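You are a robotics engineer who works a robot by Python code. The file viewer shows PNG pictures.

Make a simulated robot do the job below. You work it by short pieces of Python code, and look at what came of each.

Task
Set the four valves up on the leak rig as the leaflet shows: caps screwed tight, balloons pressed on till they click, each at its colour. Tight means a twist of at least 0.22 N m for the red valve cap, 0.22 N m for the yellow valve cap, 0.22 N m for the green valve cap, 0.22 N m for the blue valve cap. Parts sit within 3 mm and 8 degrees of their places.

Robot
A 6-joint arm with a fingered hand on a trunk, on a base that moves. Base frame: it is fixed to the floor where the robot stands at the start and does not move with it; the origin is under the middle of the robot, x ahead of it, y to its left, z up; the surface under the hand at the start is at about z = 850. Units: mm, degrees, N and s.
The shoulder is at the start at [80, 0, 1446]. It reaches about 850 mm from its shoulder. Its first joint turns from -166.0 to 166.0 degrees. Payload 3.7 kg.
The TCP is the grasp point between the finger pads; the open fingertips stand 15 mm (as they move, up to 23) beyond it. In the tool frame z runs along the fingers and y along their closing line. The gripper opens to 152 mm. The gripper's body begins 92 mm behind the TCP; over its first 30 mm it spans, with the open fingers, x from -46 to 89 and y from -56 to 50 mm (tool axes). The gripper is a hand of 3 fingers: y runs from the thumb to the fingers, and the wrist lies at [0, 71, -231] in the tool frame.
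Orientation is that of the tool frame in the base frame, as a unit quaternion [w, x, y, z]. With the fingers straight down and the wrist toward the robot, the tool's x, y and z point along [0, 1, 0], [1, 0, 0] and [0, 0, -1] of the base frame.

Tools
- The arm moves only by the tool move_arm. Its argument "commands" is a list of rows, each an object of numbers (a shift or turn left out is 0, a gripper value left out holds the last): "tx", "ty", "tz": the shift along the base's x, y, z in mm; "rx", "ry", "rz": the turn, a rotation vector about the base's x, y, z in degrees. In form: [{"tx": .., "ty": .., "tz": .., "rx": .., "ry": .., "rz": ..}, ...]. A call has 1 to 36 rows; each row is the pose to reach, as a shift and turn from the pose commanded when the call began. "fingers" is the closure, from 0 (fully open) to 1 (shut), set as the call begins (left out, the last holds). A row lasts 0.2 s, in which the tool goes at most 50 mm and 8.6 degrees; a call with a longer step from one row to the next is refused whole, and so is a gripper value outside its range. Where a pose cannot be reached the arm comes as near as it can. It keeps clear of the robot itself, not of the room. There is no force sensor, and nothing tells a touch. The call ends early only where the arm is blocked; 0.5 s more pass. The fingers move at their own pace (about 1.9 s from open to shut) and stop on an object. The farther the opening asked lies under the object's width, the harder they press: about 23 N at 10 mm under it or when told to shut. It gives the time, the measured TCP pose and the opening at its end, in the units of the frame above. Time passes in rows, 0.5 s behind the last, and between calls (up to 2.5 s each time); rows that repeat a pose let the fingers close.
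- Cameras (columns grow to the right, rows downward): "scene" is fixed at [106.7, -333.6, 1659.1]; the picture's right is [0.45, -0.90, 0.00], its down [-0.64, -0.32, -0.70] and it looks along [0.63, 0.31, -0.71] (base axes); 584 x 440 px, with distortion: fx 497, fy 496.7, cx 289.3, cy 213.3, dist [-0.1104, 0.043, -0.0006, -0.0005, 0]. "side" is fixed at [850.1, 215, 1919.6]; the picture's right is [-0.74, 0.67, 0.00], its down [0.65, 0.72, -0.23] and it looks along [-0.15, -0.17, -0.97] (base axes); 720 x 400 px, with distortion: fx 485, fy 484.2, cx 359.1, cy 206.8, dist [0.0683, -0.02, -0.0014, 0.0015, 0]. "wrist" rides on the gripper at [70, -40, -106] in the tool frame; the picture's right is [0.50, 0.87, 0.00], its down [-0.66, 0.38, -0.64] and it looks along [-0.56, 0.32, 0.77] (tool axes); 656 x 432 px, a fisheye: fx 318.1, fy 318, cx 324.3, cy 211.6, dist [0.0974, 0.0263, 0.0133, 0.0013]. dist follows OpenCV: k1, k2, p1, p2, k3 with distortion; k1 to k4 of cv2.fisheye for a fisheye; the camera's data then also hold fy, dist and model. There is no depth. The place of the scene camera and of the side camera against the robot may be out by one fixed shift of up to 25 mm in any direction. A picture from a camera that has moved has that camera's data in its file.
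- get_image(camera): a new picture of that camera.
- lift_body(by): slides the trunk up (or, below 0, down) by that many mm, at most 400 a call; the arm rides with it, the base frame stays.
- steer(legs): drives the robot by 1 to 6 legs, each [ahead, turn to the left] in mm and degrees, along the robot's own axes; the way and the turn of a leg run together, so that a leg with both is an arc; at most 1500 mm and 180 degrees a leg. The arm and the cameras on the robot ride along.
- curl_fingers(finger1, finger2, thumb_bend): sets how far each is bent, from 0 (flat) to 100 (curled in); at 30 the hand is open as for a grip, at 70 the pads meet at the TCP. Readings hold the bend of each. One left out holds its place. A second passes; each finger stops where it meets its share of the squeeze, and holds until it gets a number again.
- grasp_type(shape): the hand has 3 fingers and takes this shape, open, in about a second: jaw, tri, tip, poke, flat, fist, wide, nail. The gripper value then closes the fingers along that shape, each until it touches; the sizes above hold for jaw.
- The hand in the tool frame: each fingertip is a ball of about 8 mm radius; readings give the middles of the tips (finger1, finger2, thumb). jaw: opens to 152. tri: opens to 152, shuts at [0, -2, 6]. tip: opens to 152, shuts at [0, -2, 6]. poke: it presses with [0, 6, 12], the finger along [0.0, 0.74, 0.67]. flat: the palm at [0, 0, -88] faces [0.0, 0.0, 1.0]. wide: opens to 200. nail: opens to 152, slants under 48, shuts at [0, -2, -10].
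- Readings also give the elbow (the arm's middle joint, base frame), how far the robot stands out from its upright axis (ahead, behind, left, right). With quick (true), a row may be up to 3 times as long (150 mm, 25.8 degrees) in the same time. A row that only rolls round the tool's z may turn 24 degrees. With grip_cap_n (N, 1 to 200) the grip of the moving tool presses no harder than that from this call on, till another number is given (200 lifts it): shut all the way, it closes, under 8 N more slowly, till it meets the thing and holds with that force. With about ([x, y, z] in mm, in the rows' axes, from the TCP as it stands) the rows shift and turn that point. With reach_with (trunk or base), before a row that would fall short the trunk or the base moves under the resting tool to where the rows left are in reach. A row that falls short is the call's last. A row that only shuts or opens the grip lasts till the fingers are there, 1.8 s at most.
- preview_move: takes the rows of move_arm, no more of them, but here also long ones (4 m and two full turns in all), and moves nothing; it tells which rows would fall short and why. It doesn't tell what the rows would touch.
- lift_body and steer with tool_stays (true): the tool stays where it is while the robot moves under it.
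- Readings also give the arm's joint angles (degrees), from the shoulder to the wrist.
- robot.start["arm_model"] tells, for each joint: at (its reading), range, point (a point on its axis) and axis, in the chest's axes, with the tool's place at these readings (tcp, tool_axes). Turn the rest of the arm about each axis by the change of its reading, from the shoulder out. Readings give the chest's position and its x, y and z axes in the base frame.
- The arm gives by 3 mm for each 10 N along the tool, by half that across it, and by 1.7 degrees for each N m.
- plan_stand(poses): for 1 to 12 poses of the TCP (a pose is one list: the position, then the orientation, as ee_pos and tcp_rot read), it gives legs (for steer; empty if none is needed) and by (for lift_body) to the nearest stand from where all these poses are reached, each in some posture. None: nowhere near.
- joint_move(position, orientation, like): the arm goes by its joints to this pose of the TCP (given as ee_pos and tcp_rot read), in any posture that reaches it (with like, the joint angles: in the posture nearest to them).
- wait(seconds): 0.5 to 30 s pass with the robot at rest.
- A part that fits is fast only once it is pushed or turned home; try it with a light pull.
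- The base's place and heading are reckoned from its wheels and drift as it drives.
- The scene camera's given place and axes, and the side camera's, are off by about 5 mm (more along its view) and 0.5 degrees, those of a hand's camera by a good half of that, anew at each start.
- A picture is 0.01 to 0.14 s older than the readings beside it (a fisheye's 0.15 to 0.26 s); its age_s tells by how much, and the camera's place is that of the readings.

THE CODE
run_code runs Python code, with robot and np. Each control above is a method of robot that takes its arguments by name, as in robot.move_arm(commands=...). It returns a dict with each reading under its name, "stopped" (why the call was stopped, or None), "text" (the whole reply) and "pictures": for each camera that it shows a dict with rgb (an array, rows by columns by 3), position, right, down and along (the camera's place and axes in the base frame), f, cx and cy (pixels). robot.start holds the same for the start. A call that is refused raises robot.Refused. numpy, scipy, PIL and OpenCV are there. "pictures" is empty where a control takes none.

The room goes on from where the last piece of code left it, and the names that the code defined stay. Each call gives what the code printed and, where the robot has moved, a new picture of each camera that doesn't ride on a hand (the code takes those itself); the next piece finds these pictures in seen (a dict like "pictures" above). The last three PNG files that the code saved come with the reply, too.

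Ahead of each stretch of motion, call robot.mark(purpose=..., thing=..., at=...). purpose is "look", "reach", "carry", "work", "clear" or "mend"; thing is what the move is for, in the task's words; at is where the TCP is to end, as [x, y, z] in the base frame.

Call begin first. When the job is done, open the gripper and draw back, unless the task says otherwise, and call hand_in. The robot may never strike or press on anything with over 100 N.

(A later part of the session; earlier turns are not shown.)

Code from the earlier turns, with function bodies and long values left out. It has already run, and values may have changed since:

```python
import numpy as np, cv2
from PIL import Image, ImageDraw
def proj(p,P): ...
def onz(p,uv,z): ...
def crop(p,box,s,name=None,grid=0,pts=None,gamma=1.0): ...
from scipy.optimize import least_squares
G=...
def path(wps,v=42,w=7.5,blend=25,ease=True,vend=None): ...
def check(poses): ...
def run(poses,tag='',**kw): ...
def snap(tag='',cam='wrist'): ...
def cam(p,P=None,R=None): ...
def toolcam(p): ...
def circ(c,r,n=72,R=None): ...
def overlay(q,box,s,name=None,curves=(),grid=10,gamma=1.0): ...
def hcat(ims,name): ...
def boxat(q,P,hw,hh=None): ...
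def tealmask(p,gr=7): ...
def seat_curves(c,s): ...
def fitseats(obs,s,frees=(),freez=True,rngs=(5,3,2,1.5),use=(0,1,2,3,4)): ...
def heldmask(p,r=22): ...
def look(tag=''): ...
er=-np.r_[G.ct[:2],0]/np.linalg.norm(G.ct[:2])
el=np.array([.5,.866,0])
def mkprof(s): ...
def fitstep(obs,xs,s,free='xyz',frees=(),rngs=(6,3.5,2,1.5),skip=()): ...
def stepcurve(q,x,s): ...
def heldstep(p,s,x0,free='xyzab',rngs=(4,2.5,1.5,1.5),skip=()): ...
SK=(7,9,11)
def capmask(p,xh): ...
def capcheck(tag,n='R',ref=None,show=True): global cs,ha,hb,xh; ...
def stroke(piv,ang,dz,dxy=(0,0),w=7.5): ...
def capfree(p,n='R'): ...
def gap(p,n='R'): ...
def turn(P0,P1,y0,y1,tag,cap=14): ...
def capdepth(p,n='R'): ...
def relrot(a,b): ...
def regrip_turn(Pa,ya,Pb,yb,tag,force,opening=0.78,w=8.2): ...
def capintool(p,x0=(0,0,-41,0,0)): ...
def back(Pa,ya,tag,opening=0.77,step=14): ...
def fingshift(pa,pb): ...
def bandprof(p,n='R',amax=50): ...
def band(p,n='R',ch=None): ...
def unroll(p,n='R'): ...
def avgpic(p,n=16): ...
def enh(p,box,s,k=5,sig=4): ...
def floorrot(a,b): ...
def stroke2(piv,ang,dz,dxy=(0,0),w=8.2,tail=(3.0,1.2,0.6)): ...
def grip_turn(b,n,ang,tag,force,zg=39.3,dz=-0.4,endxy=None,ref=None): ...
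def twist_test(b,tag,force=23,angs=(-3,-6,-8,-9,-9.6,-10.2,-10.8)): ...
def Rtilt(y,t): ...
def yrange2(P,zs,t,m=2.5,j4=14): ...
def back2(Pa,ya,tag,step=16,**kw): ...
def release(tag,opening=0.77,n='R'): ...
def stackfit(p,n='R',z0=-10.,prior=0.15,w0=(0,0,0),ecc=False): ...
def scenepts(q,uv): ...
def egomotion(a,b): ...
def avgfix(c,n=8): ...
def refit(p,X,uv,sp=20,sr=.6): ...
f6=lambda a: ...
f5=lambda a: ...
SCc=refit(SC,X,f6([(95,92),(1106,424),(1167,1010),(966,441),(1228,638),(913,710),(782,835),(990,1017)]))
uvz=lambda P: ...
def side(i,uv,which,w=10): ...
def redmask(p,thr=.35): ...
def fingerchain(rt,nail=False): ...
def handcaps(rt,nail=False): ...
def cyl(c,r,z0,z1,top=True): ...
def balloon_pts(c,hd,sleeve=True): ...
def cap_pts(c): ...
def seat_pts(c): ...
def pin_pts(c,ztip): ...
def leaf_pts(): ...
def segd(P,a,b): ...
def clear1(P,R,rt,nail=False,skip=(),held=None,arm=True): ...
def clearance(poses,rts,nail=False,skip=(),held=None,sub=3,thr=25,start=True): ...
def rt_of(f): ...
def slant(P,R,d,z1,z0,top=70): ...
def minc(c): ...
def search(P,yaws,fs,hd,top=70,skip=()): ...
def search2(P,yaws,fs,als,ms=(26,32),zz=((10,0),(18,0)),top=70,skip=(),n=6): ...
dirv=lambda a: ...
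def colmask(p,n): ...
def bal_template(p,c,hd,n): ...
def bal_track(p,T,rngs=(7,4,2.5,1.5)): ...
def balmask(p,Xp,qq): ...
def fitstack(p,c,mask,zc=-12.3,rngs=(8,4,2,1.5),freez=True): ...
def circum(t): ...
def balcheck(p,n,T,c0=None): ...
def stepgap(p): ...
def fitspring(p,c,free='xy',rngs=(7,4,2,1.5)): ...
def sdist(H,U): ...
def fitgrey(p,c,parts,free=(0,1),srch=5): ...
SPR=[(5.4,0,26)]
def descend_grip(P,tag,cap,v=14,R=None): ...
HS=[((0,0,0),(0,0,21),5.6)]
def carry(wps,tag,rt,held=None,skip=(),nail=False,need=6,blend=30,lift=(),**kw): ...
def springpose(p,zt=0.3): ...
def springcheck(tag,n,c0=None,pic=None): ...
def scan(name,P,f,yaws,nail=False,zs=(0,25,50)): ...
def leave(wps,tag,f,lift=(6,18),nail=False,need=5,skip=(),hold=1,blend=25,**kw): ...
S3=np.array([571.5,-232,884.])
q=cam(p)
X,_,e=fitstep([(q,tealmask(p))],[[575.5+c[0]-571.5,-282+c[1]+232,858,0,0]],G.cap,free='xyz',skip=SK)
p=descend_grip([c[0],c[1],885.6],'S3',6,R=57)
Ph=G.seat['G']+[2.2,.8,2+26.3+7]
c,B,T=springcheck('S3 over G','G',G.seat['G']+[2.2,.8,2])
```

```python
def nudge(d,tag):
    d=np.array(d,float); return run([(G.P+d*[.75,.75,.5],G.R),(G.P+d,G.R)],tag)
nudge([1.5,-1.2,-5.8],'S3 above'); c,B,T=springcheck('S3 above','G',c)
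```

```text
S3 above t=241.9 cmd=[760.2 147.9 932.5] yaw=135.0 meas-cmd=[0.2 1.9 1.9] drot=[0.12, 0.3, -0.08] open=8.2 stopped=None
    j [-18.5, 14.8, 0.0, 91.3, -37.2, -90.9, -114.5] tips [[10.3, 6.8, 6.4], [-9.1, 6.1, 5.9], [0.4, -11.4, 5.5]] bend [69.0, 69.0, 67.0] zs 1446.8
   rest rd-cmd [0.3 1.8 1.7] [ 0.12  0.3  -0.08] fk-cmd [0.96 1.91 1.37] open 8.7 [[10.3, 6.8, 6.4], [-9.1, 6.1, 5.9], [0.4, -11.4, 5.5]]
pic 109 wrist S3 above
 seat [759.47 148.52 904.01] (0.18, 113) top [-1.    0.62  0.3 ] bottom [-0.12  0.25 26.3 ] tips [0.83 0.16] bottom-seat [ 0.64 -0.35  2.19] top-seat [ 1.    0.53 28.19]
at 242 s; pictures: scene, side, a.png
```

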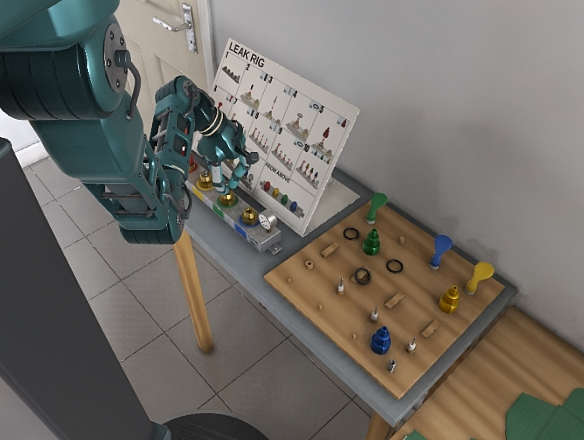

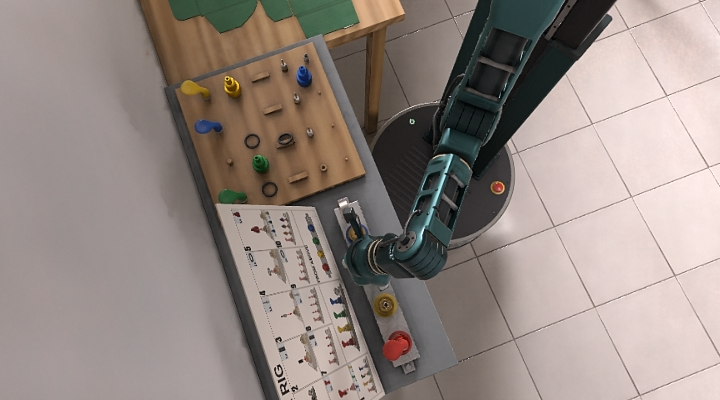

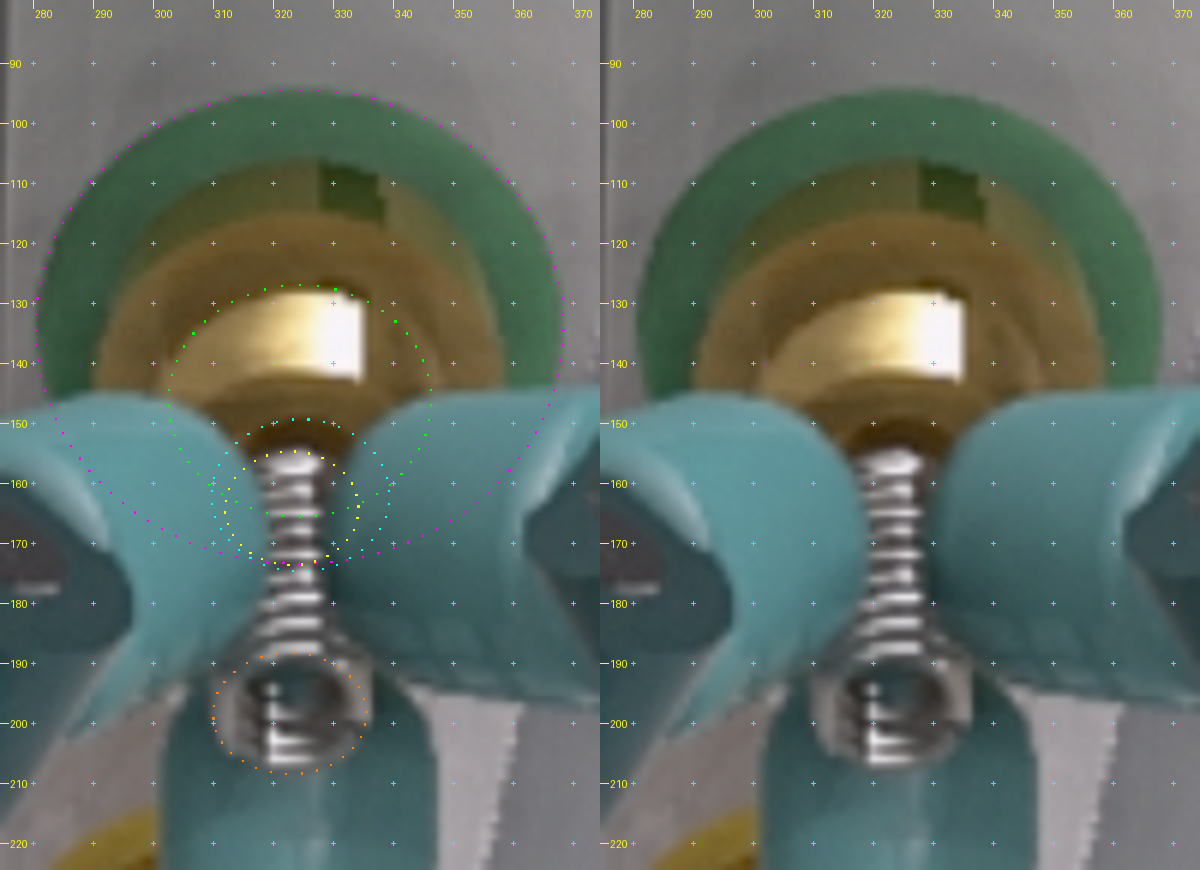

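```python
P1=G.P+[-.8,.1,0]; run([(P1+[0,0,-z],G.R) for z in (1,4,8,11,12.3)],'S3 in'); c,B,T=springcheck('S3 in','G',c)
```

```text
S3 in t=243.9 cmd=[759.4 148.  920.2] yaw=135.0 meas-cmd=[ 0.6 -0.1  4.8] drot=[0.36, 0.03, 0.03] open=9.1 stopped=None
    j [-18.4, 14.5, 0.0, 89.8, -37.2, -89.1, -113.4] tips [[10.3, 6.8, 6.4], [-9.1, 6.1, 5.9], [0.4, -10.8, 4.4]] bend [69.0, 68.0, 67.0] zs 1446.9
   rest rd-cmd [ 0.7 -0.2  4.7] [ 0.26 -0.02  0.03] fk-cmd [1.61 0.84 4.34] open 9.1 [[10.3, 6.8, 6.4], [-9.1, 6.1, 5.9], [0.4, -10.8, 4.4]]
pic 110 wrist S3 in
 seat [758.46 148.94 900.12] (0.18, 77) top [2.38 0.   0.3 ] bottom [-1.   2.  26.3] tips [0.81 0.55] bottom-seat [ 0.23  1.18 -6.22] top-seat [-0.74 -2.62 19.78]
at 244 s; pictures: scene, side, a.png
```

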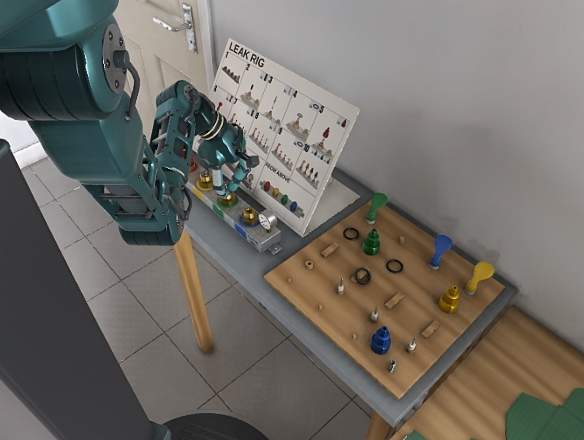

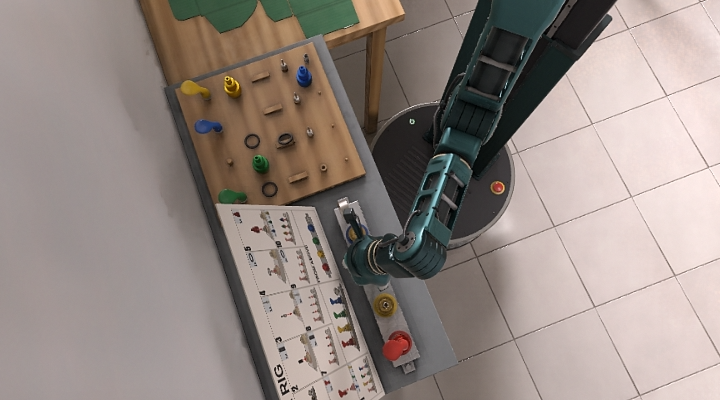

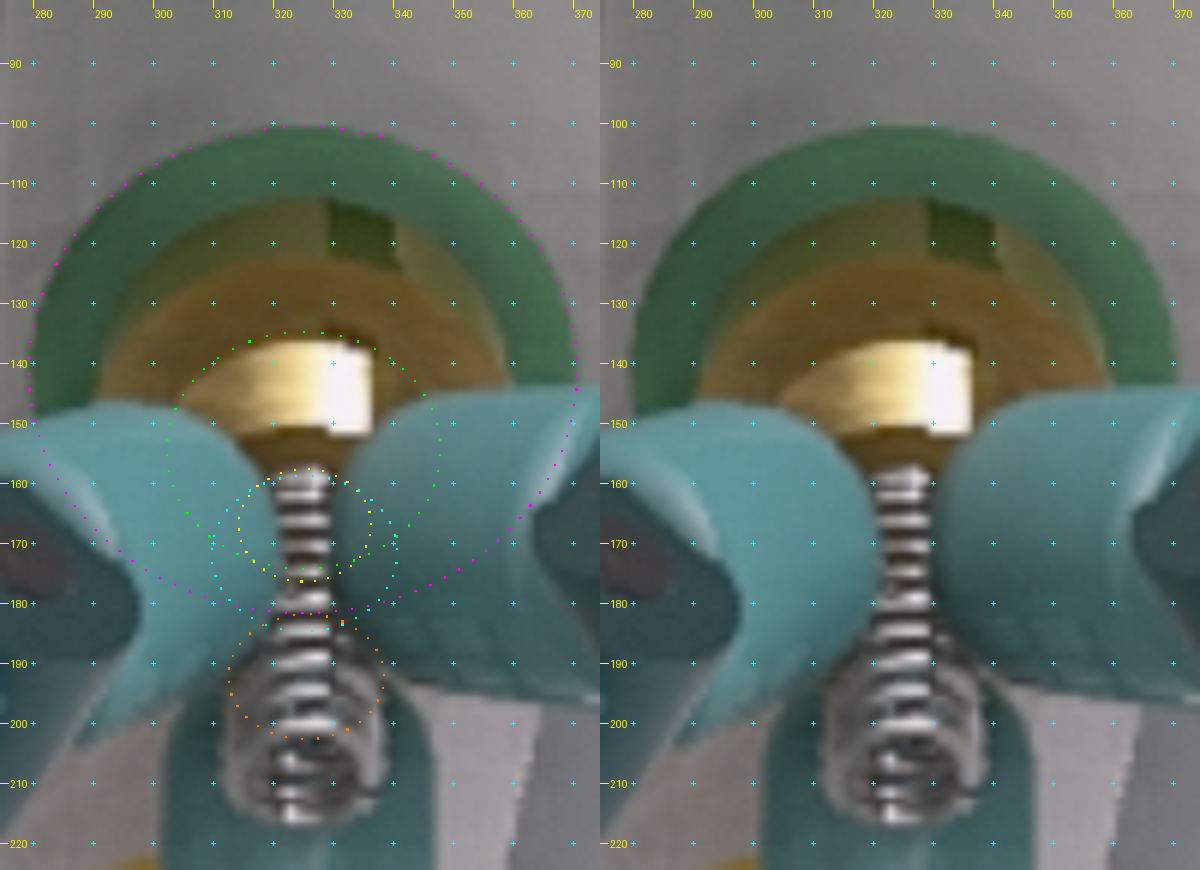

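```python
robot.mark(purpose='mend',thing='spring',at=[759.5,150.3,927])
ec=G.R@er; print(ec)
P1=G.P+[0,0,4.5]; run([(P1,G.R),(P1+[0,0,2.3]-1.6*ec*[1,1,0],G.R)],'S3 up'); p=look('S3 up'); q=cam(p)
keep=G.seat['G'].copy(); G.seat['G']=np.array([759.4,148.5,903.5]); cs,_,e=fitseats([(q,'G',heldmask(p,16),())],G.ss,rngs=(7,4,2,1.5)); G.seat['G']=keep; c=cs['G']; print(c,e,circum(p['rd']['fingertips']))
hcat([overlay(q,(295,125,355,225),10,None,seat_curves(c,G.ss)[3:],gamma=.7),crop(G.pics[110],(295,125,355,225),10,gamma=.7,grid=10)],'a.png')
```

```text
[0.26 0.97 0.  ]
S3 up t=245.3 cmd=[759.  146.5 927. ] yaw=135.0 meas-cmd=[-0.1 -1.9  1.3] drot=[0.32, 0.13, -0.08] open=8.8 stopped=None
    j [-18.1, 14.1, 0.0, 91.2, -37.1, -90.0, -114.3] tips [[10.3, 6.8, 6.4], [-9.1, 6.1, 5.9], [0.4, -10.8, 4.4]] bend [68.0, 69.0, 67.0] zs 1447.0
   rest rd-cmd [ 0.01 -1.65  1.2 ] [ 0.27  0.24 -0.08] fk-cmd [ 0.56 -0.38  2.24] open 8.3 [[10.3, 6.8, 6.4], [-9.1, 6.1, 5.9], [0.0, -12.1, 6.2]]
pic 111 wrist S3 up
[759.91 150.62 903.35] (0.12, 66) [ 0.84 -0.3 ]
at 246 s; pictures: scene, side, a.png
```

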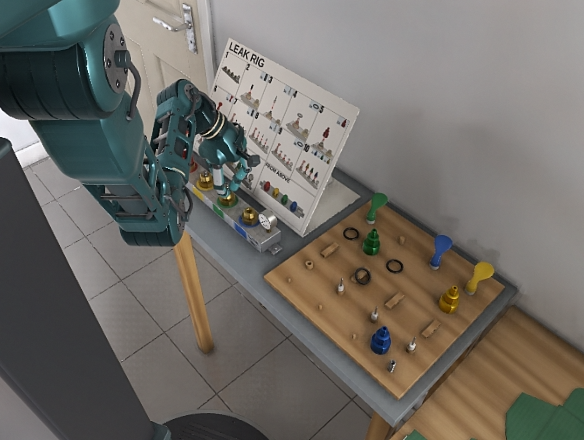

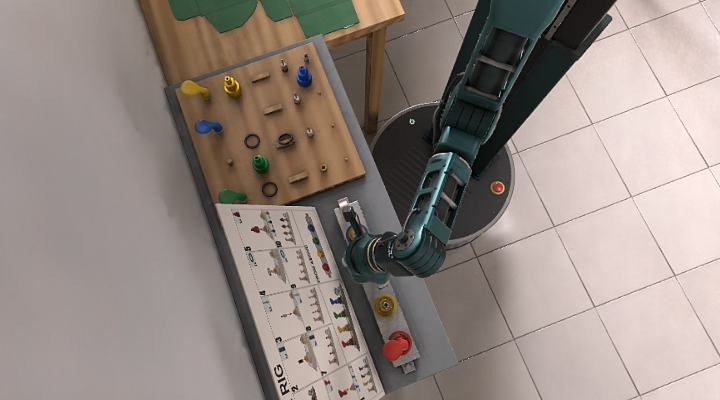

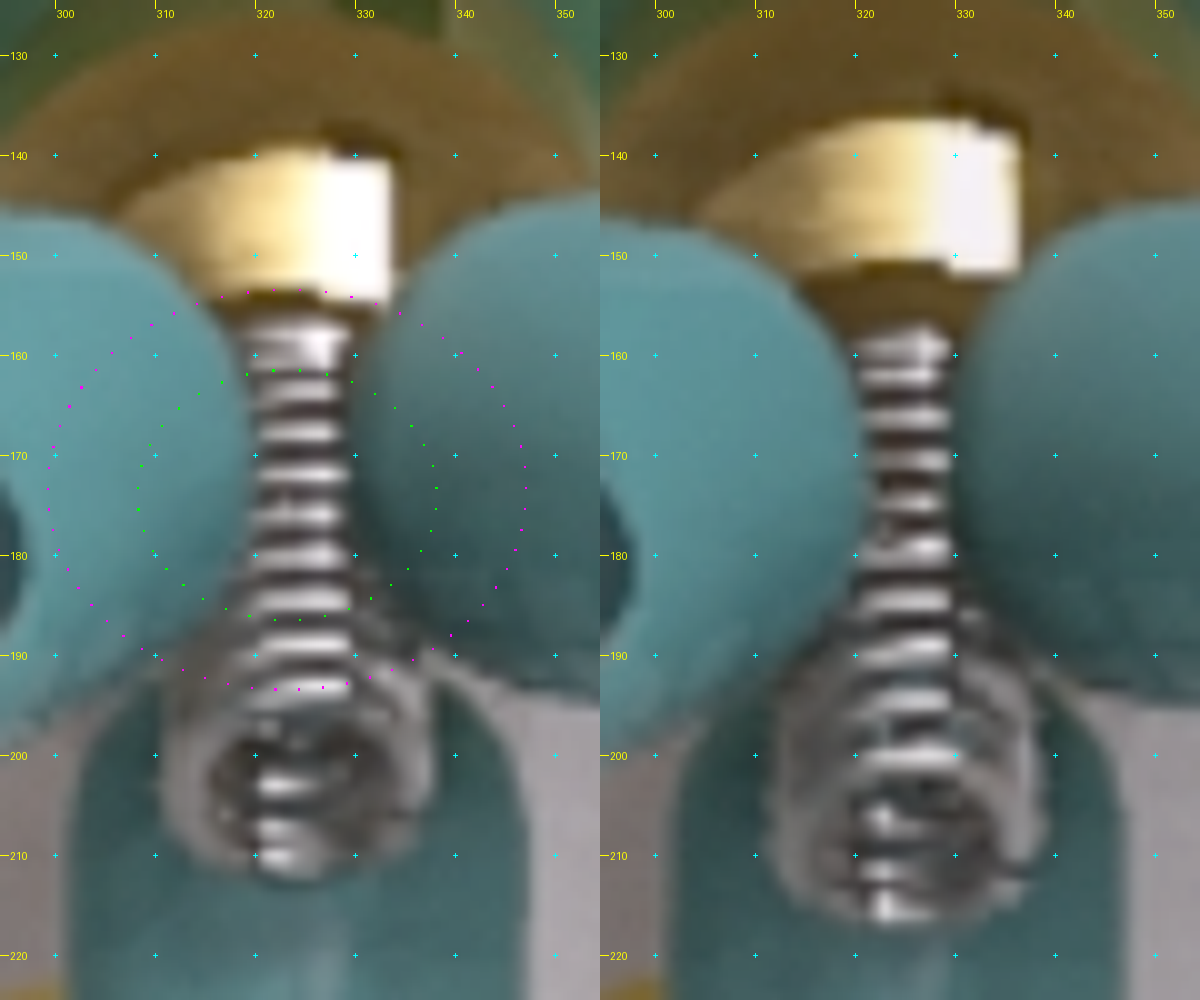

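```python
def springfrom(p,uvt,uvb,zt=None):
    """uvt: centre of the top ring, uvb: apex of the bottom arc; depth from the fingertip centre unless zt is given"""
    q=toolcam(p); g=circum(p['rd']['fingertips'])
    def f(zt):
        t=onz(q,uvt,zt); b=onz(q,uvb,zt+26)+er*5.4; m=t+(b-t)*(5.5-zt)/26; return t,b,(m[:2]-g)@er[:2]
    if zt is None: zt=least_squares(lambda z:f(z[0])[2],[0.]).x[0]
    t,b,r=f(zt); print('  top',np.round(t,2),'bottom',np.round(b,2),'tips',np.round(g,2),'res',round(r,2),'lean er/el',np.round(np.degrees([(b-t)@er/26,(b-t)@el/26]),1)); return t,b
for i,uvt,uvb in ((14,(322.7,198.5),(323.5,154.3)),(103,(323.4,197.0),(324.3,153.7)),(104,(324.2,196.4),(324.6,153.6)),(108,(323,197.5),(323,154.4)),(109,(323,197.5),(323,154.4)),(111,(324.2,202.4),(324.4,156.2))):
    p=G.pics[i]; print(i); t,b=springfrom(p,uvt,uvb)
B=G.P+G.R@b; print(B-c)
```

```text
14
  top [ 0.    0.   -1.09] bottom [ 0.88 -0.1  24.91] tips [0.26 0.03] res 0.0 lean er/el [-1.8  0.8]
103
  top [0.   0.34 0.16] bottom [ 0.73  0.42 26.16] tips [-0.04  0.02] res 0.0 lean er/el [-1.3  1. ]
104
  top [ 0.89  0.21 -0.52] bottom [ 1.18  0.32 25.48] tips [ 0.61 -0.36] res 0.0 lean er/el [-0.4  0.5]
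108
  top [ 0.57 -0.18 -1.16] bottom [ 0.75 -0.3  24.84] tips [0.83 0.16] res 0.0 lean er/el [-0.5 -0. ]
109
  top [ 0.57 -0.18 -1.16] bottom [ 0.75 -0.3  24.84] tips [0.83 0.16] res 0.0 lean er/el [-0.5 -0. ]
111
  top [ 0.69  0.32 -4.26] bottom [ 1.79 -0.14 21.74] tips [ 0.84 -0.3 ] res 0.0 lean er/el [-2.6  0.3]
[-2.08 -5.53  1.91]
at 246 s; pictures: none, as the robot has not moved
```

```python
def seatfit(p,n,c0,mask=None,**kw):
    keep=G.seat[n].copy(); G.seat[n]=np.array(c0,float)
    try: cs,_,e=fitseats([(cam(p),n,heldmask(p,16) if mask is None else mask,kw.pop('extra',()))],G.ss,rngs=(7,4,2,1.5),**kw)
    finally: G.seat[n]=keep
    print(' seat',np.round(cs[n],2),e); return cs[n]
nudge([1.7,4.4,0],'S3 recentre'); p=look('S3 recentre'); c=seatfit(p,'G',[759.5,149.5,903.5]); print('bottom-seat',G.P+G.R@b-c,circum(p['rd']['fingertips']))
hcat([overlay(cam(p),(295,125,355,225),10,None,seat_curves(c,G.ss)[3:],gamma=.7),crop(G.pics[111],(295,125,355,225),10,gamma=.7,grid=10)],'a.png')
```

```text
S3 recentre t=246.7 cmd=[760.7 150.9 927. ] yaw=135.0 meas-cmd=[ 0.9 -1.   0.2] drot=[0.17, 0.19, -0.08] open=8.3 stopped=None
    j [-18.6, 14.9, 0.0, 90.0, -37.3, -90.0, -113.8] tips [[10.3, 6.8, 6.4], [-9.1, 6.1, 5.9], [0.0, -12.1, 6.2]] bend [68.0, 69.0, 67.0] zs 1447.1
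   rest rd-cmd [ 1.11 -1.05  0.2 ] [ 0.27  0.24 -0.08] fk-cmd [ 1.67 -0.12  2.49] open 8.3 [[10.3, 6.8, 6.4], [-9.1, 6.1, 5.9], [0.0, -12.1, 6.2]]
pic 112 wrist S3 recentre
 seat [758.92 150.61 903.38] (0.17, 98)
bottom-seat [ 0.61 -1.12  1.89] [ 0.84 -0.3 ]
at 247 s; pictures: scene, side, a.png
```

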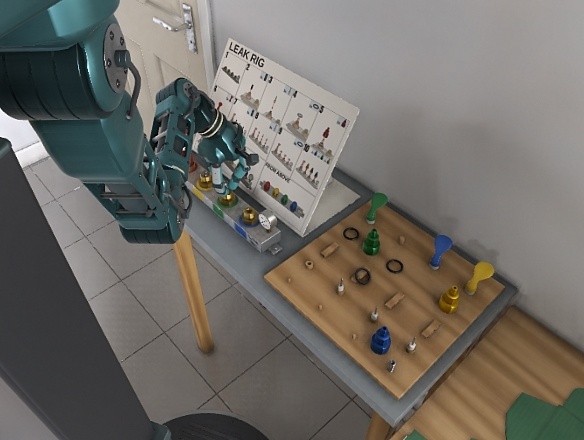

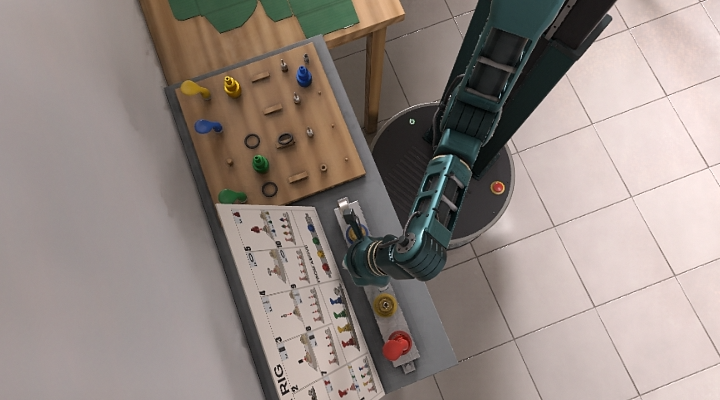

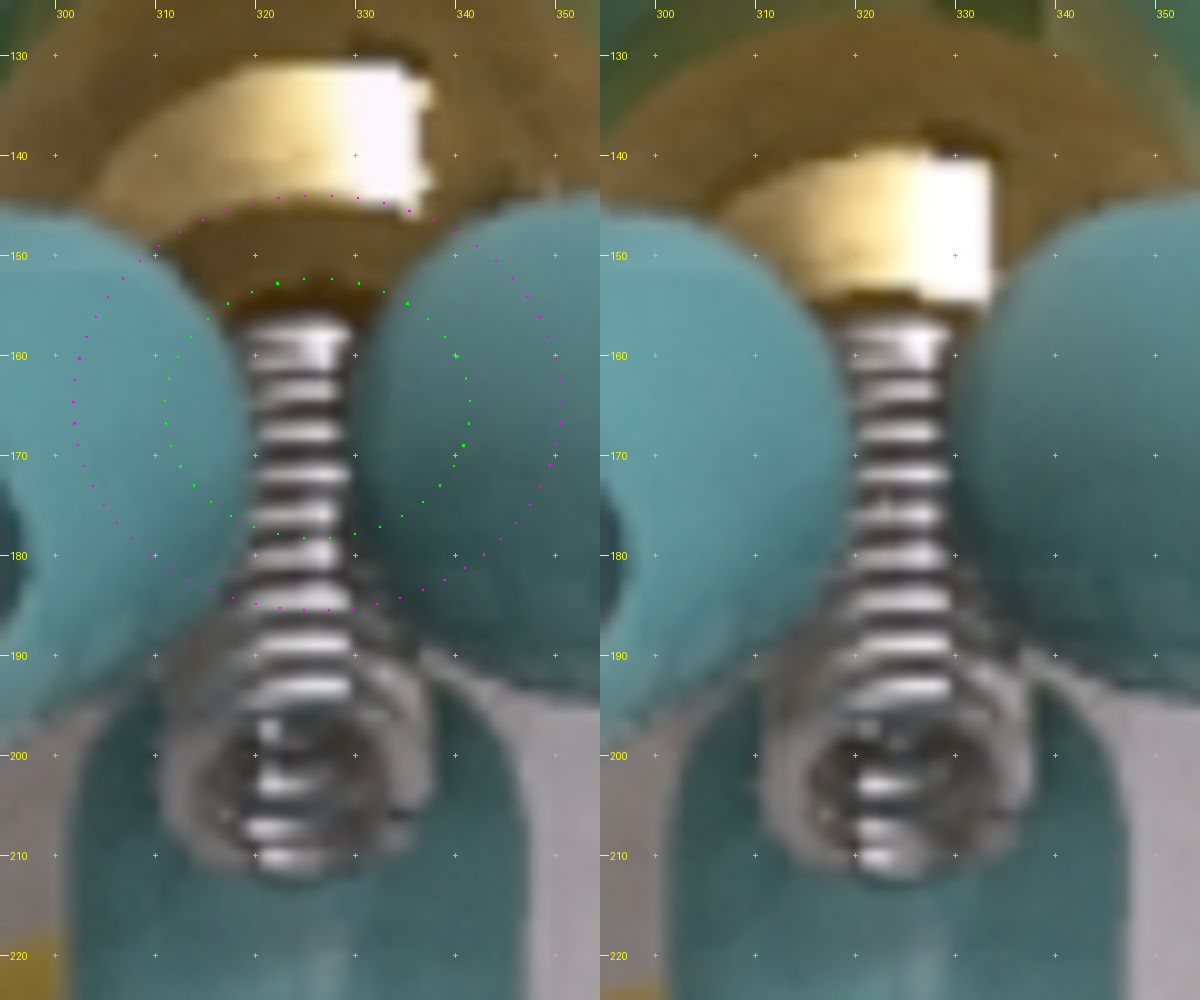

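```python
P1=G.P+[-.7,1.2,0]; run([(P1+[0,0,-z],G.R) for z in (.3,2.3,5)],'S3 dip'); p=look('S3 dip'); c=seatfit(p,'G',c); print('bottom-seat',G.P+G.R@b-c,circum(p['rd']['fingertips']))
hcat([overlay(cam(p),(295,125,355,225),10,None,seat_curves(c,G.ss)[3:],gamma=.7),crop(G.pics[112],(295,125,355,225),10,gamma=.7,grid=10)],'a.png')
```

```text
S3 dip t=248.3 cmd=[760.  152.1 922. ] yaw=135.0 meas-cmd=[ 1.1 -1.6  2.5] drot=[0.27, 0.24, -0.08] open=8.3 stopped=None
    j [-18.7, 14.8, 0.0, 89.0, -37.3, -89.2, -113.0] tips [[10.3, 6.8, 6.4], [-9.1, 6.1, 5.9], [0.0, -12.1, 6.2]] bend [68.0, 69.0, 67.0] zs 1447.1
   rest rd-cmd [ 1.01 -1.65  2.6 ] [ 0.27  0.24 -0.08] fk-cmd [ 1.39 -0.84  1.66] open 8.0 [[10.3, 6.8, 6.4], [-9.1, 6.1, 5.9], [0.0, -12.1, 6.2]]
pic 113 wrist S3 dip
 seat [758.66 150.89 903.25] (0.15, 88)
bottom-seat [ 0.17 -0.21 -2.99] [ 0.84 -0.3 ]
at 249 s; pictures: scene, side, a.png
```

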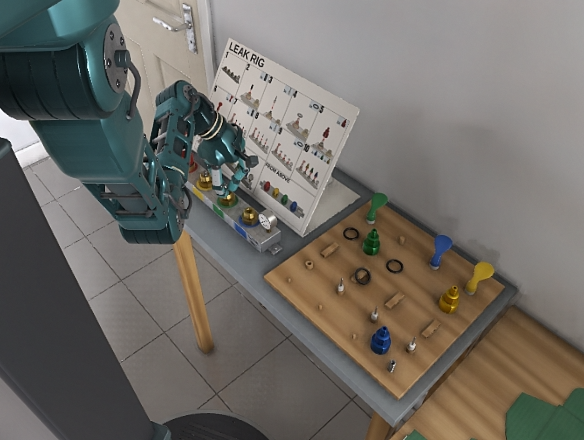

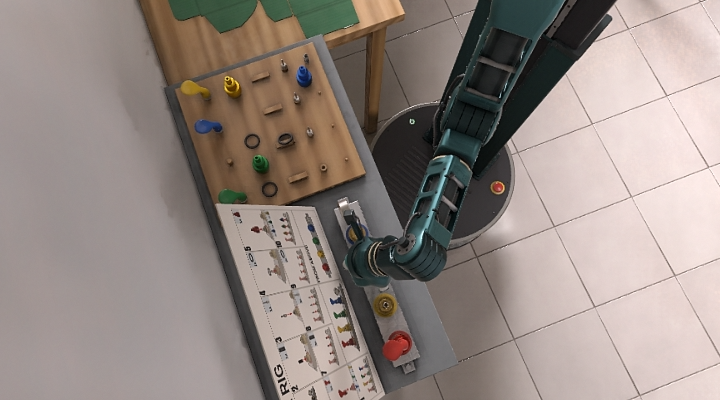

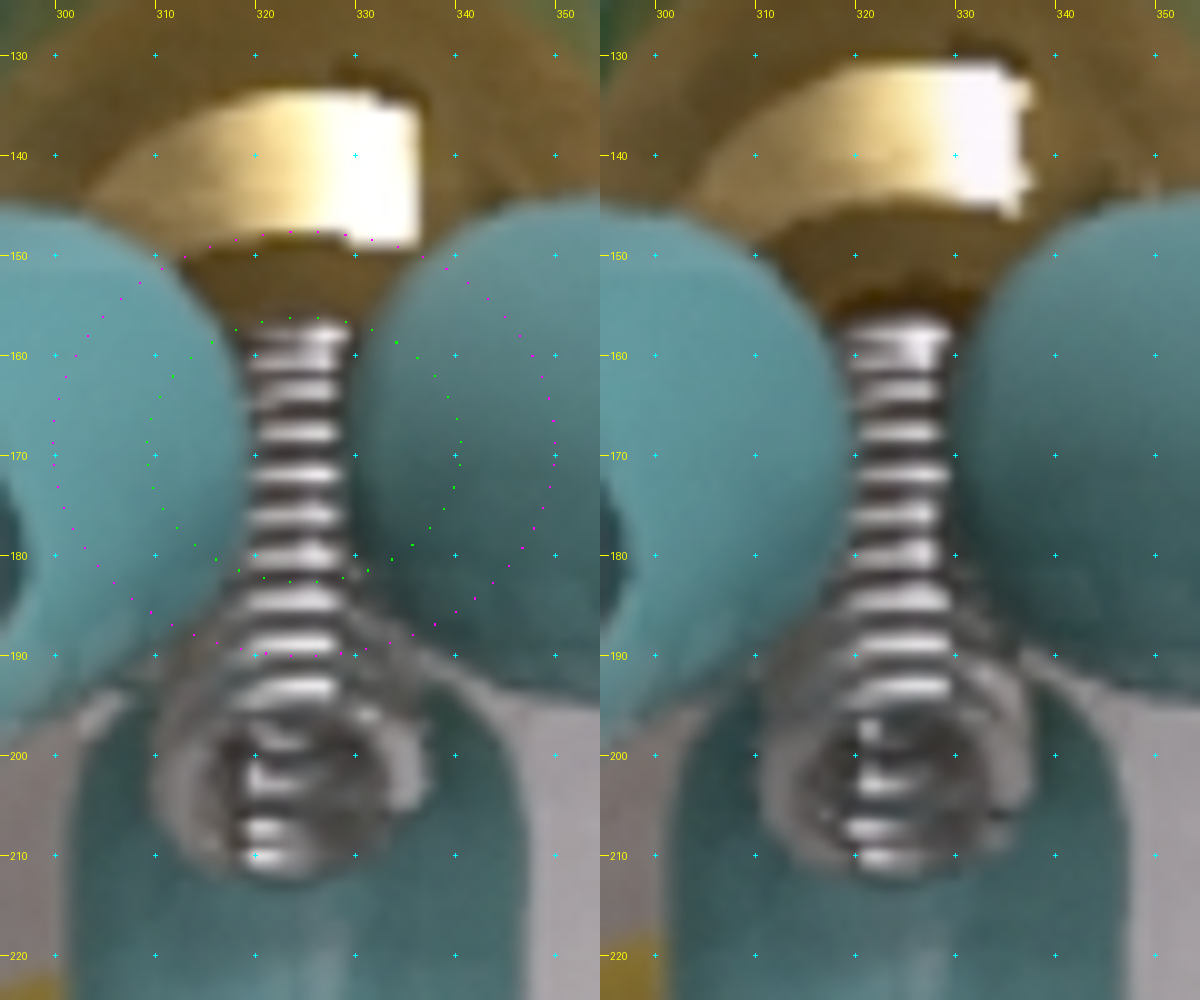

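```python
robot.mark(purpose='carry',thing='spring',at=(G.P+[0,0,-3.3]).tolist())
run([(G.P+[0,0,-2.2],G.R),(G.P+[0,0,-3.3],G.R)],'S3 in2'); run([(G.P.copy(),G.R)],'S3 release',fingers=.825); p=snap('S3 released')
c=seatfit(p,'G',c); overlay(cam(p),(285,115,365,215),10,'a.png',[circ(c+[0,0,10],5.4,30)],gamma=.7)
```

```text
S3 in2 t=249.7 cmd=[760.  152.1 918.7] yaw=135.0 meas-cmd=[ 0.9 -0.7  2.8] drot=[0.12, 0.3, -0.23] open=7.9 stopped=None
    j [-18.7, 15.0, 0.0, 88.4, -37.3, -89.0, -112.8] tips [[10.3, 6.8, 6.4], [-9.1, 6.1, 5.9], [0.0, -12.1, 6.2]] bend [69.0, 68.0, 67.0] zs 1447.2
S3 release t=251.1 cmd=[760.  152.1 918.7] yaw=135.0 meas-cmd=[ 1.4 -0.3  0.4] drot=[0.17, 0.19, -0.23] open=26.6 stopped=None
    j [-18.7, 14.9, 0.0, 88.2, -37.3, -88.6, -112.5] tips [[19.9, 11.6, 6.1], [-19.6, 10.7, 6.4], [0.0, -20.5, 6.3]] bend [62.0, 63.0, 63.0] zs 1446.5
pic 114 wrist S3 released
 seat [758.01 150.93 902.55] (0.18, 84)
at 251 s; pictures: scene, side, a.png
```

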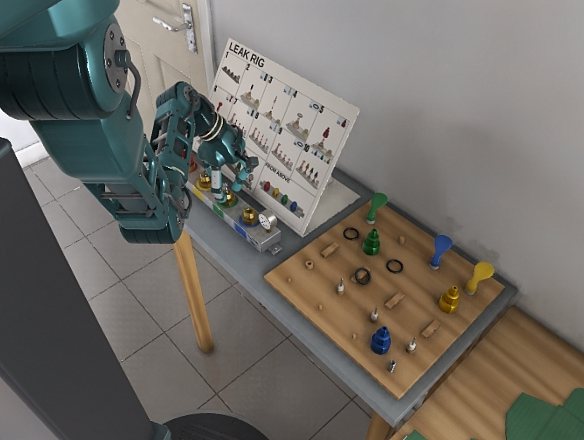

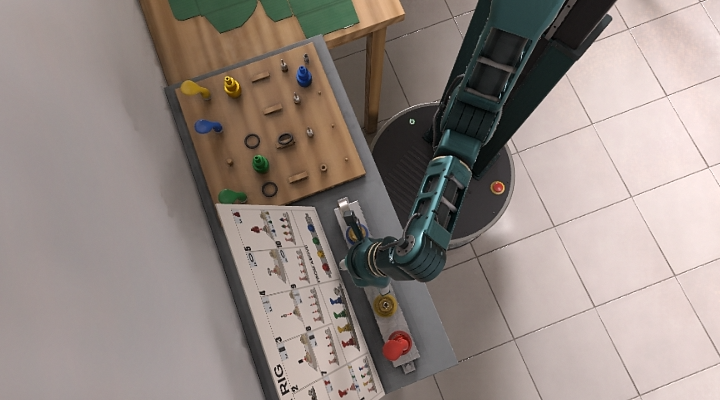

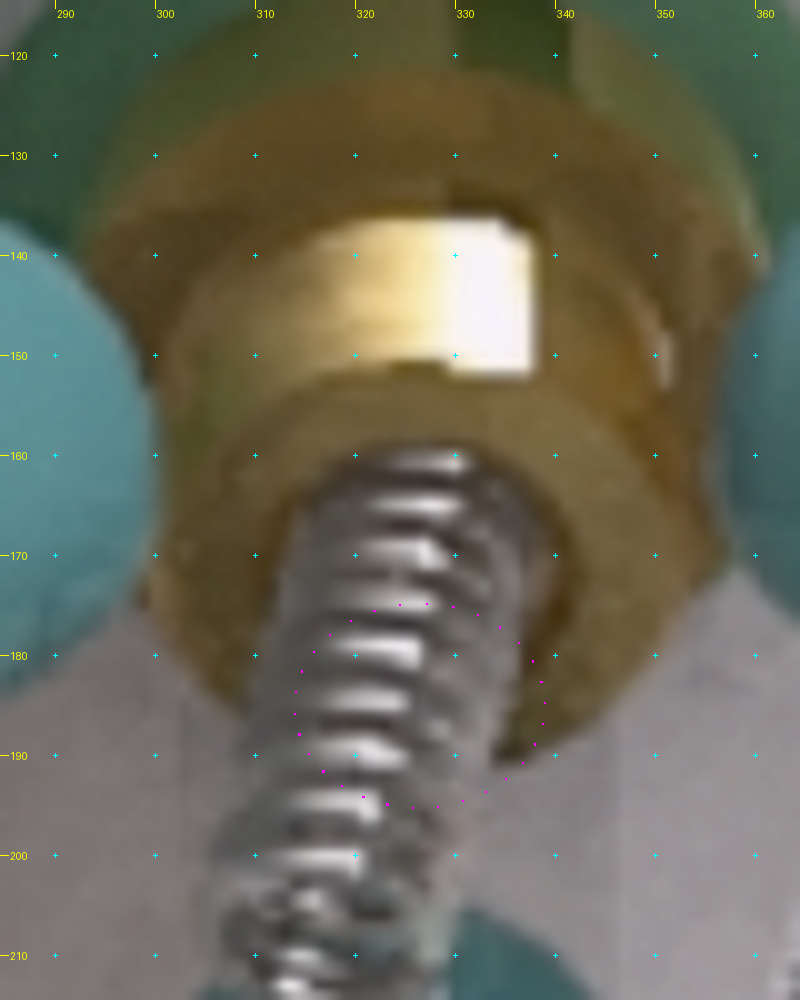

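```python
p=snap('S3 released rest'); c=seatfit(p,'G',c)
hcat([overlay(cam(G.pics[i]),(285,125,365,235),8,None,[circ(c+[0,0,10],5.4,30),circ(c,7.3,30)],gamma=.7) for i in (114,p['id'])],'a.png')
s=avgfix('scene',6); crop(s,boxat(SCc,G.seat['G']+[0,0,10],22),16,'b.png',gamma=.8)
```

```text
pic 115 wrist S3 released rest
 seat [757.99 150.92 902.63] (0.19, 82)
at 251 s; pictures: a.png, b.png
```

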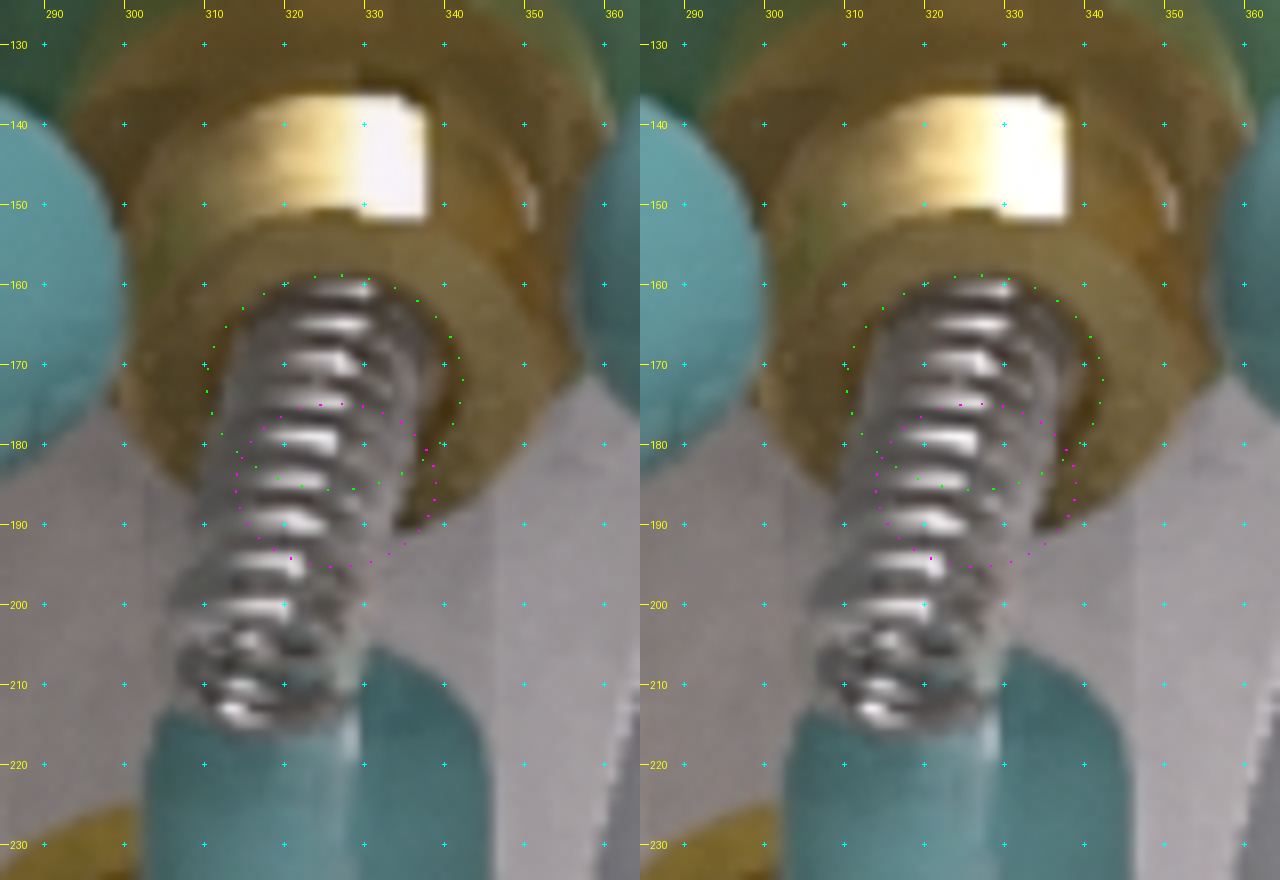

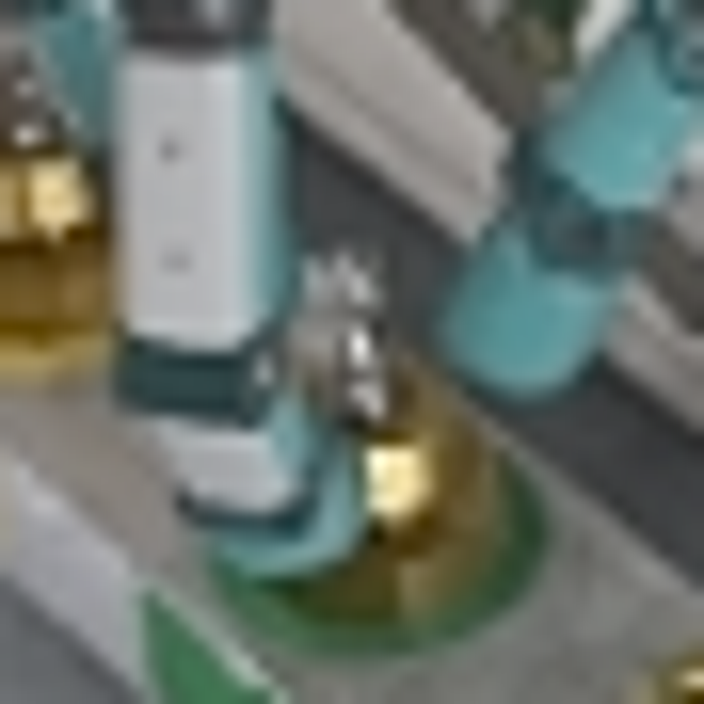

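```python
L=[]
for pp in G.pics:
    for n in 'RYGB':
        if n=='R' and pp['id']>11: continue
        if n=='Y' and pp['id']>102: continue
        if n=='G' and pp['id']>107: continue
        q=cam(pp); uv=proj(q,G.seat[n])[0]; d=q['position']-G.seat[n]; ang=np.degrees(np.arctan2(np.hypot(d[0],d[1]),d[2]))
        if 15<uv[0]<640 and 12<uv[1]<420 and np.linalg.norm(d)<260 and not tealmask(pp)[int(uv[1]),int(uv[0])]: L.append((round(ang),round(np.linalg.norm(d)),pp['id'],n))
L.sort(); print(L[:30])
sel=L[:4]+[l for l in L if 10<l[0]<26][:4]
ims=[crop(G.pics[i],boxat(cam(i),G.seat[n],26),7,gamma=.55) for _,_,i,n in sel]
im=Image.new('RGB',(370*4,370*2))
for k,i in enumerate(ims): im.paste(i,(370*(k%4),370*(k//4))); ImageDraw.Draw(im).text((370*(k%4)+4,370*(k//4)+350),str(sel[k]),fill=(0,255,255))
im.save('a.png')
hcat([crop(G.pics[i],boxat(cam(i),G.seat['R']+[0,0,5],35),9,gamma=.7) for i in (16,20)],'b.png')
```

```text
[(13, 180, 38, 'Y'), (13, 186, 27, 'Y'), (15, 172, 16, 'Y'), (16, 147, 12, 'Y'), (17, 188, 100, 'Y'), (18, 133, 22, 'Y'), (18, 135, 25, 'Y'), (19, 131, 26, 'Y'), (19, 133, 13, 'Y'), (20, 118, 36, 'Y'), (20, 132, 105, 'G'), (24, 102, 37, 'Y'), (25, 192, 8, 'G'), (25, 224, 42, 'Y'), (27, 172, 9, 'R'), (27, 172, 10, 'R'), (27, 173, 11, 'R'), (29, 158, 61, 'Y'), (29, 158, 62, 'Y'), (29, 158, 71, 'Y'), (29, 158, 72, 'Y'), (31, 184, 43, 'Y'), (33, 163, 78, 'Y'), (33, 163, 82, 'Y'), (33, 163, 83, 'Y'), (33, 164, 53, 'Y'), (33, 164, 77, 'Y'), (33, 165, 47, 'Y'), (33, 165, 48, 'Y'), (33, 165, 54, 'Y')]
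at 251 s; pictures: a.png, b.png
```

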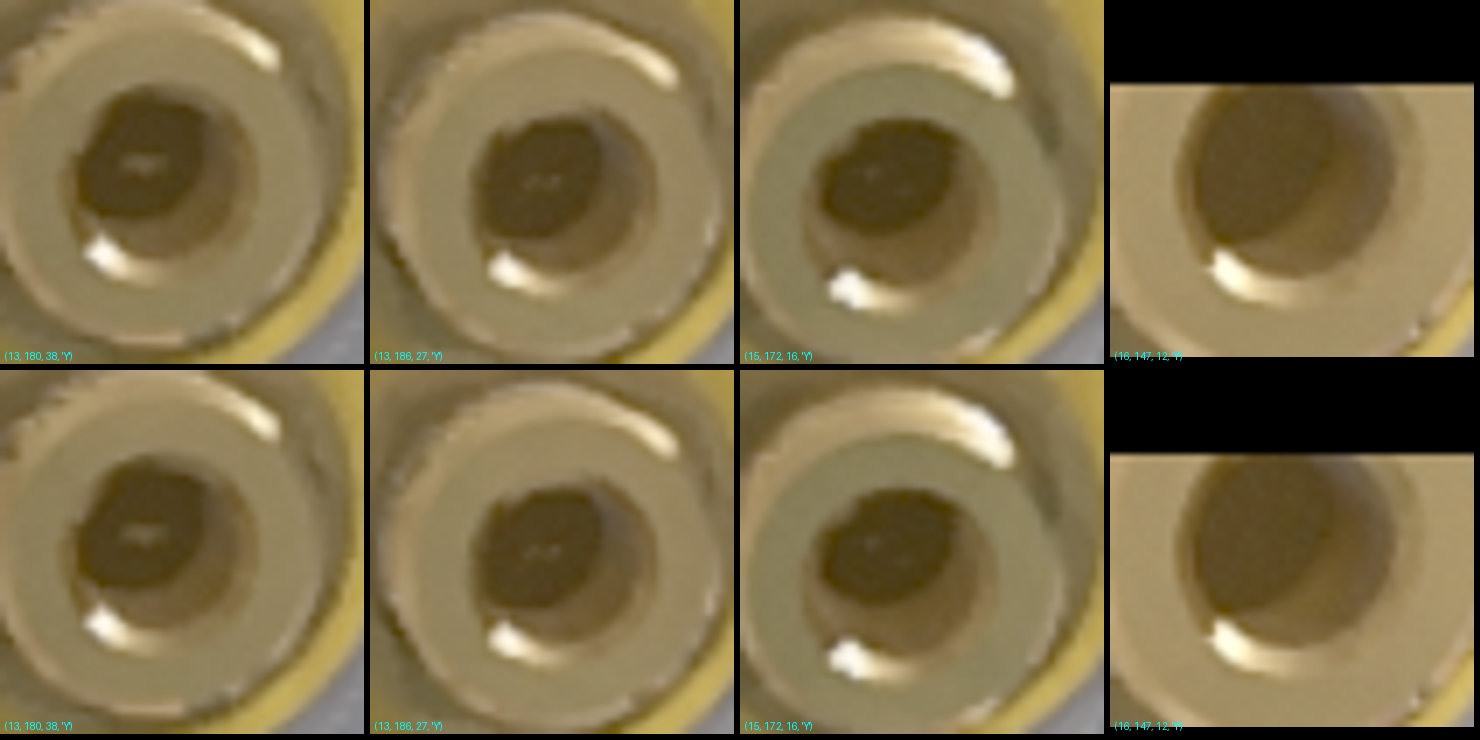

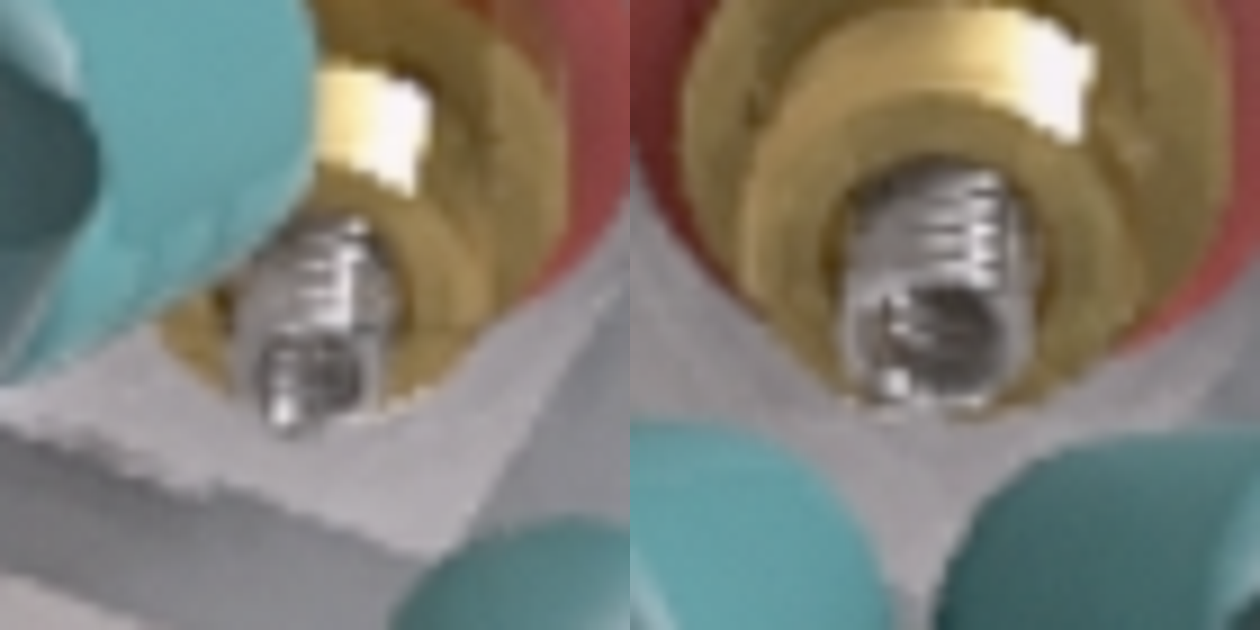

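```python
robot.mark(purpose='mend',thing='spring',at=[758.2,151,920.5])
P1=G.P+[-1.7,-1.0,1.8]; run([(P1,G.R),(P1,G.R)],'S3 cage',fingers=.915); p=look('S3 caged'); c=seatfit(p,'G',c)
hcat([overlay(cam(G.pics[i]),(285,125,365,235),8,None,[circ(c+[0,0,10],5.4,30),circ(c,7.3,30)],gamma=.7) for i in (115,p['id'])],'a.png')
```

```text
S3 cage t=252.0 cmd=[758.3 151.1 920.5] yaw=135.0 meas-cmd=[ 1.  -1.5  1.9] drot=[0.21, 0.09, -0.08] open=14.3 stopped=None
    j [-18.7, 14.6, 0.0, 88.9, -37.3, -88.9, -112.8] tips [[10.3, 6.7, 4.7], [-11.3, 6.5, 4.9], [0.2, -14.1, 4.7]] bend [68.0, 68.0, 66.0] zs 1446.6
   rest rd-cmd [ 1.01 -1.55  1.9 ] [ 0.17  0.19 -0.08] fk-cmd [ 2.46 -0.15  0.89] open 12.7 [[11.5, 5.2, 5.0], [-9.7, 6.2, 4.7], [-0.3, -13.5, 6.1]]
pic 116 wrist S3 caged
 seat [757.58 150.09 903.37] (0.15, 76)
at 252 s; pictures: scene, side, a.png
```

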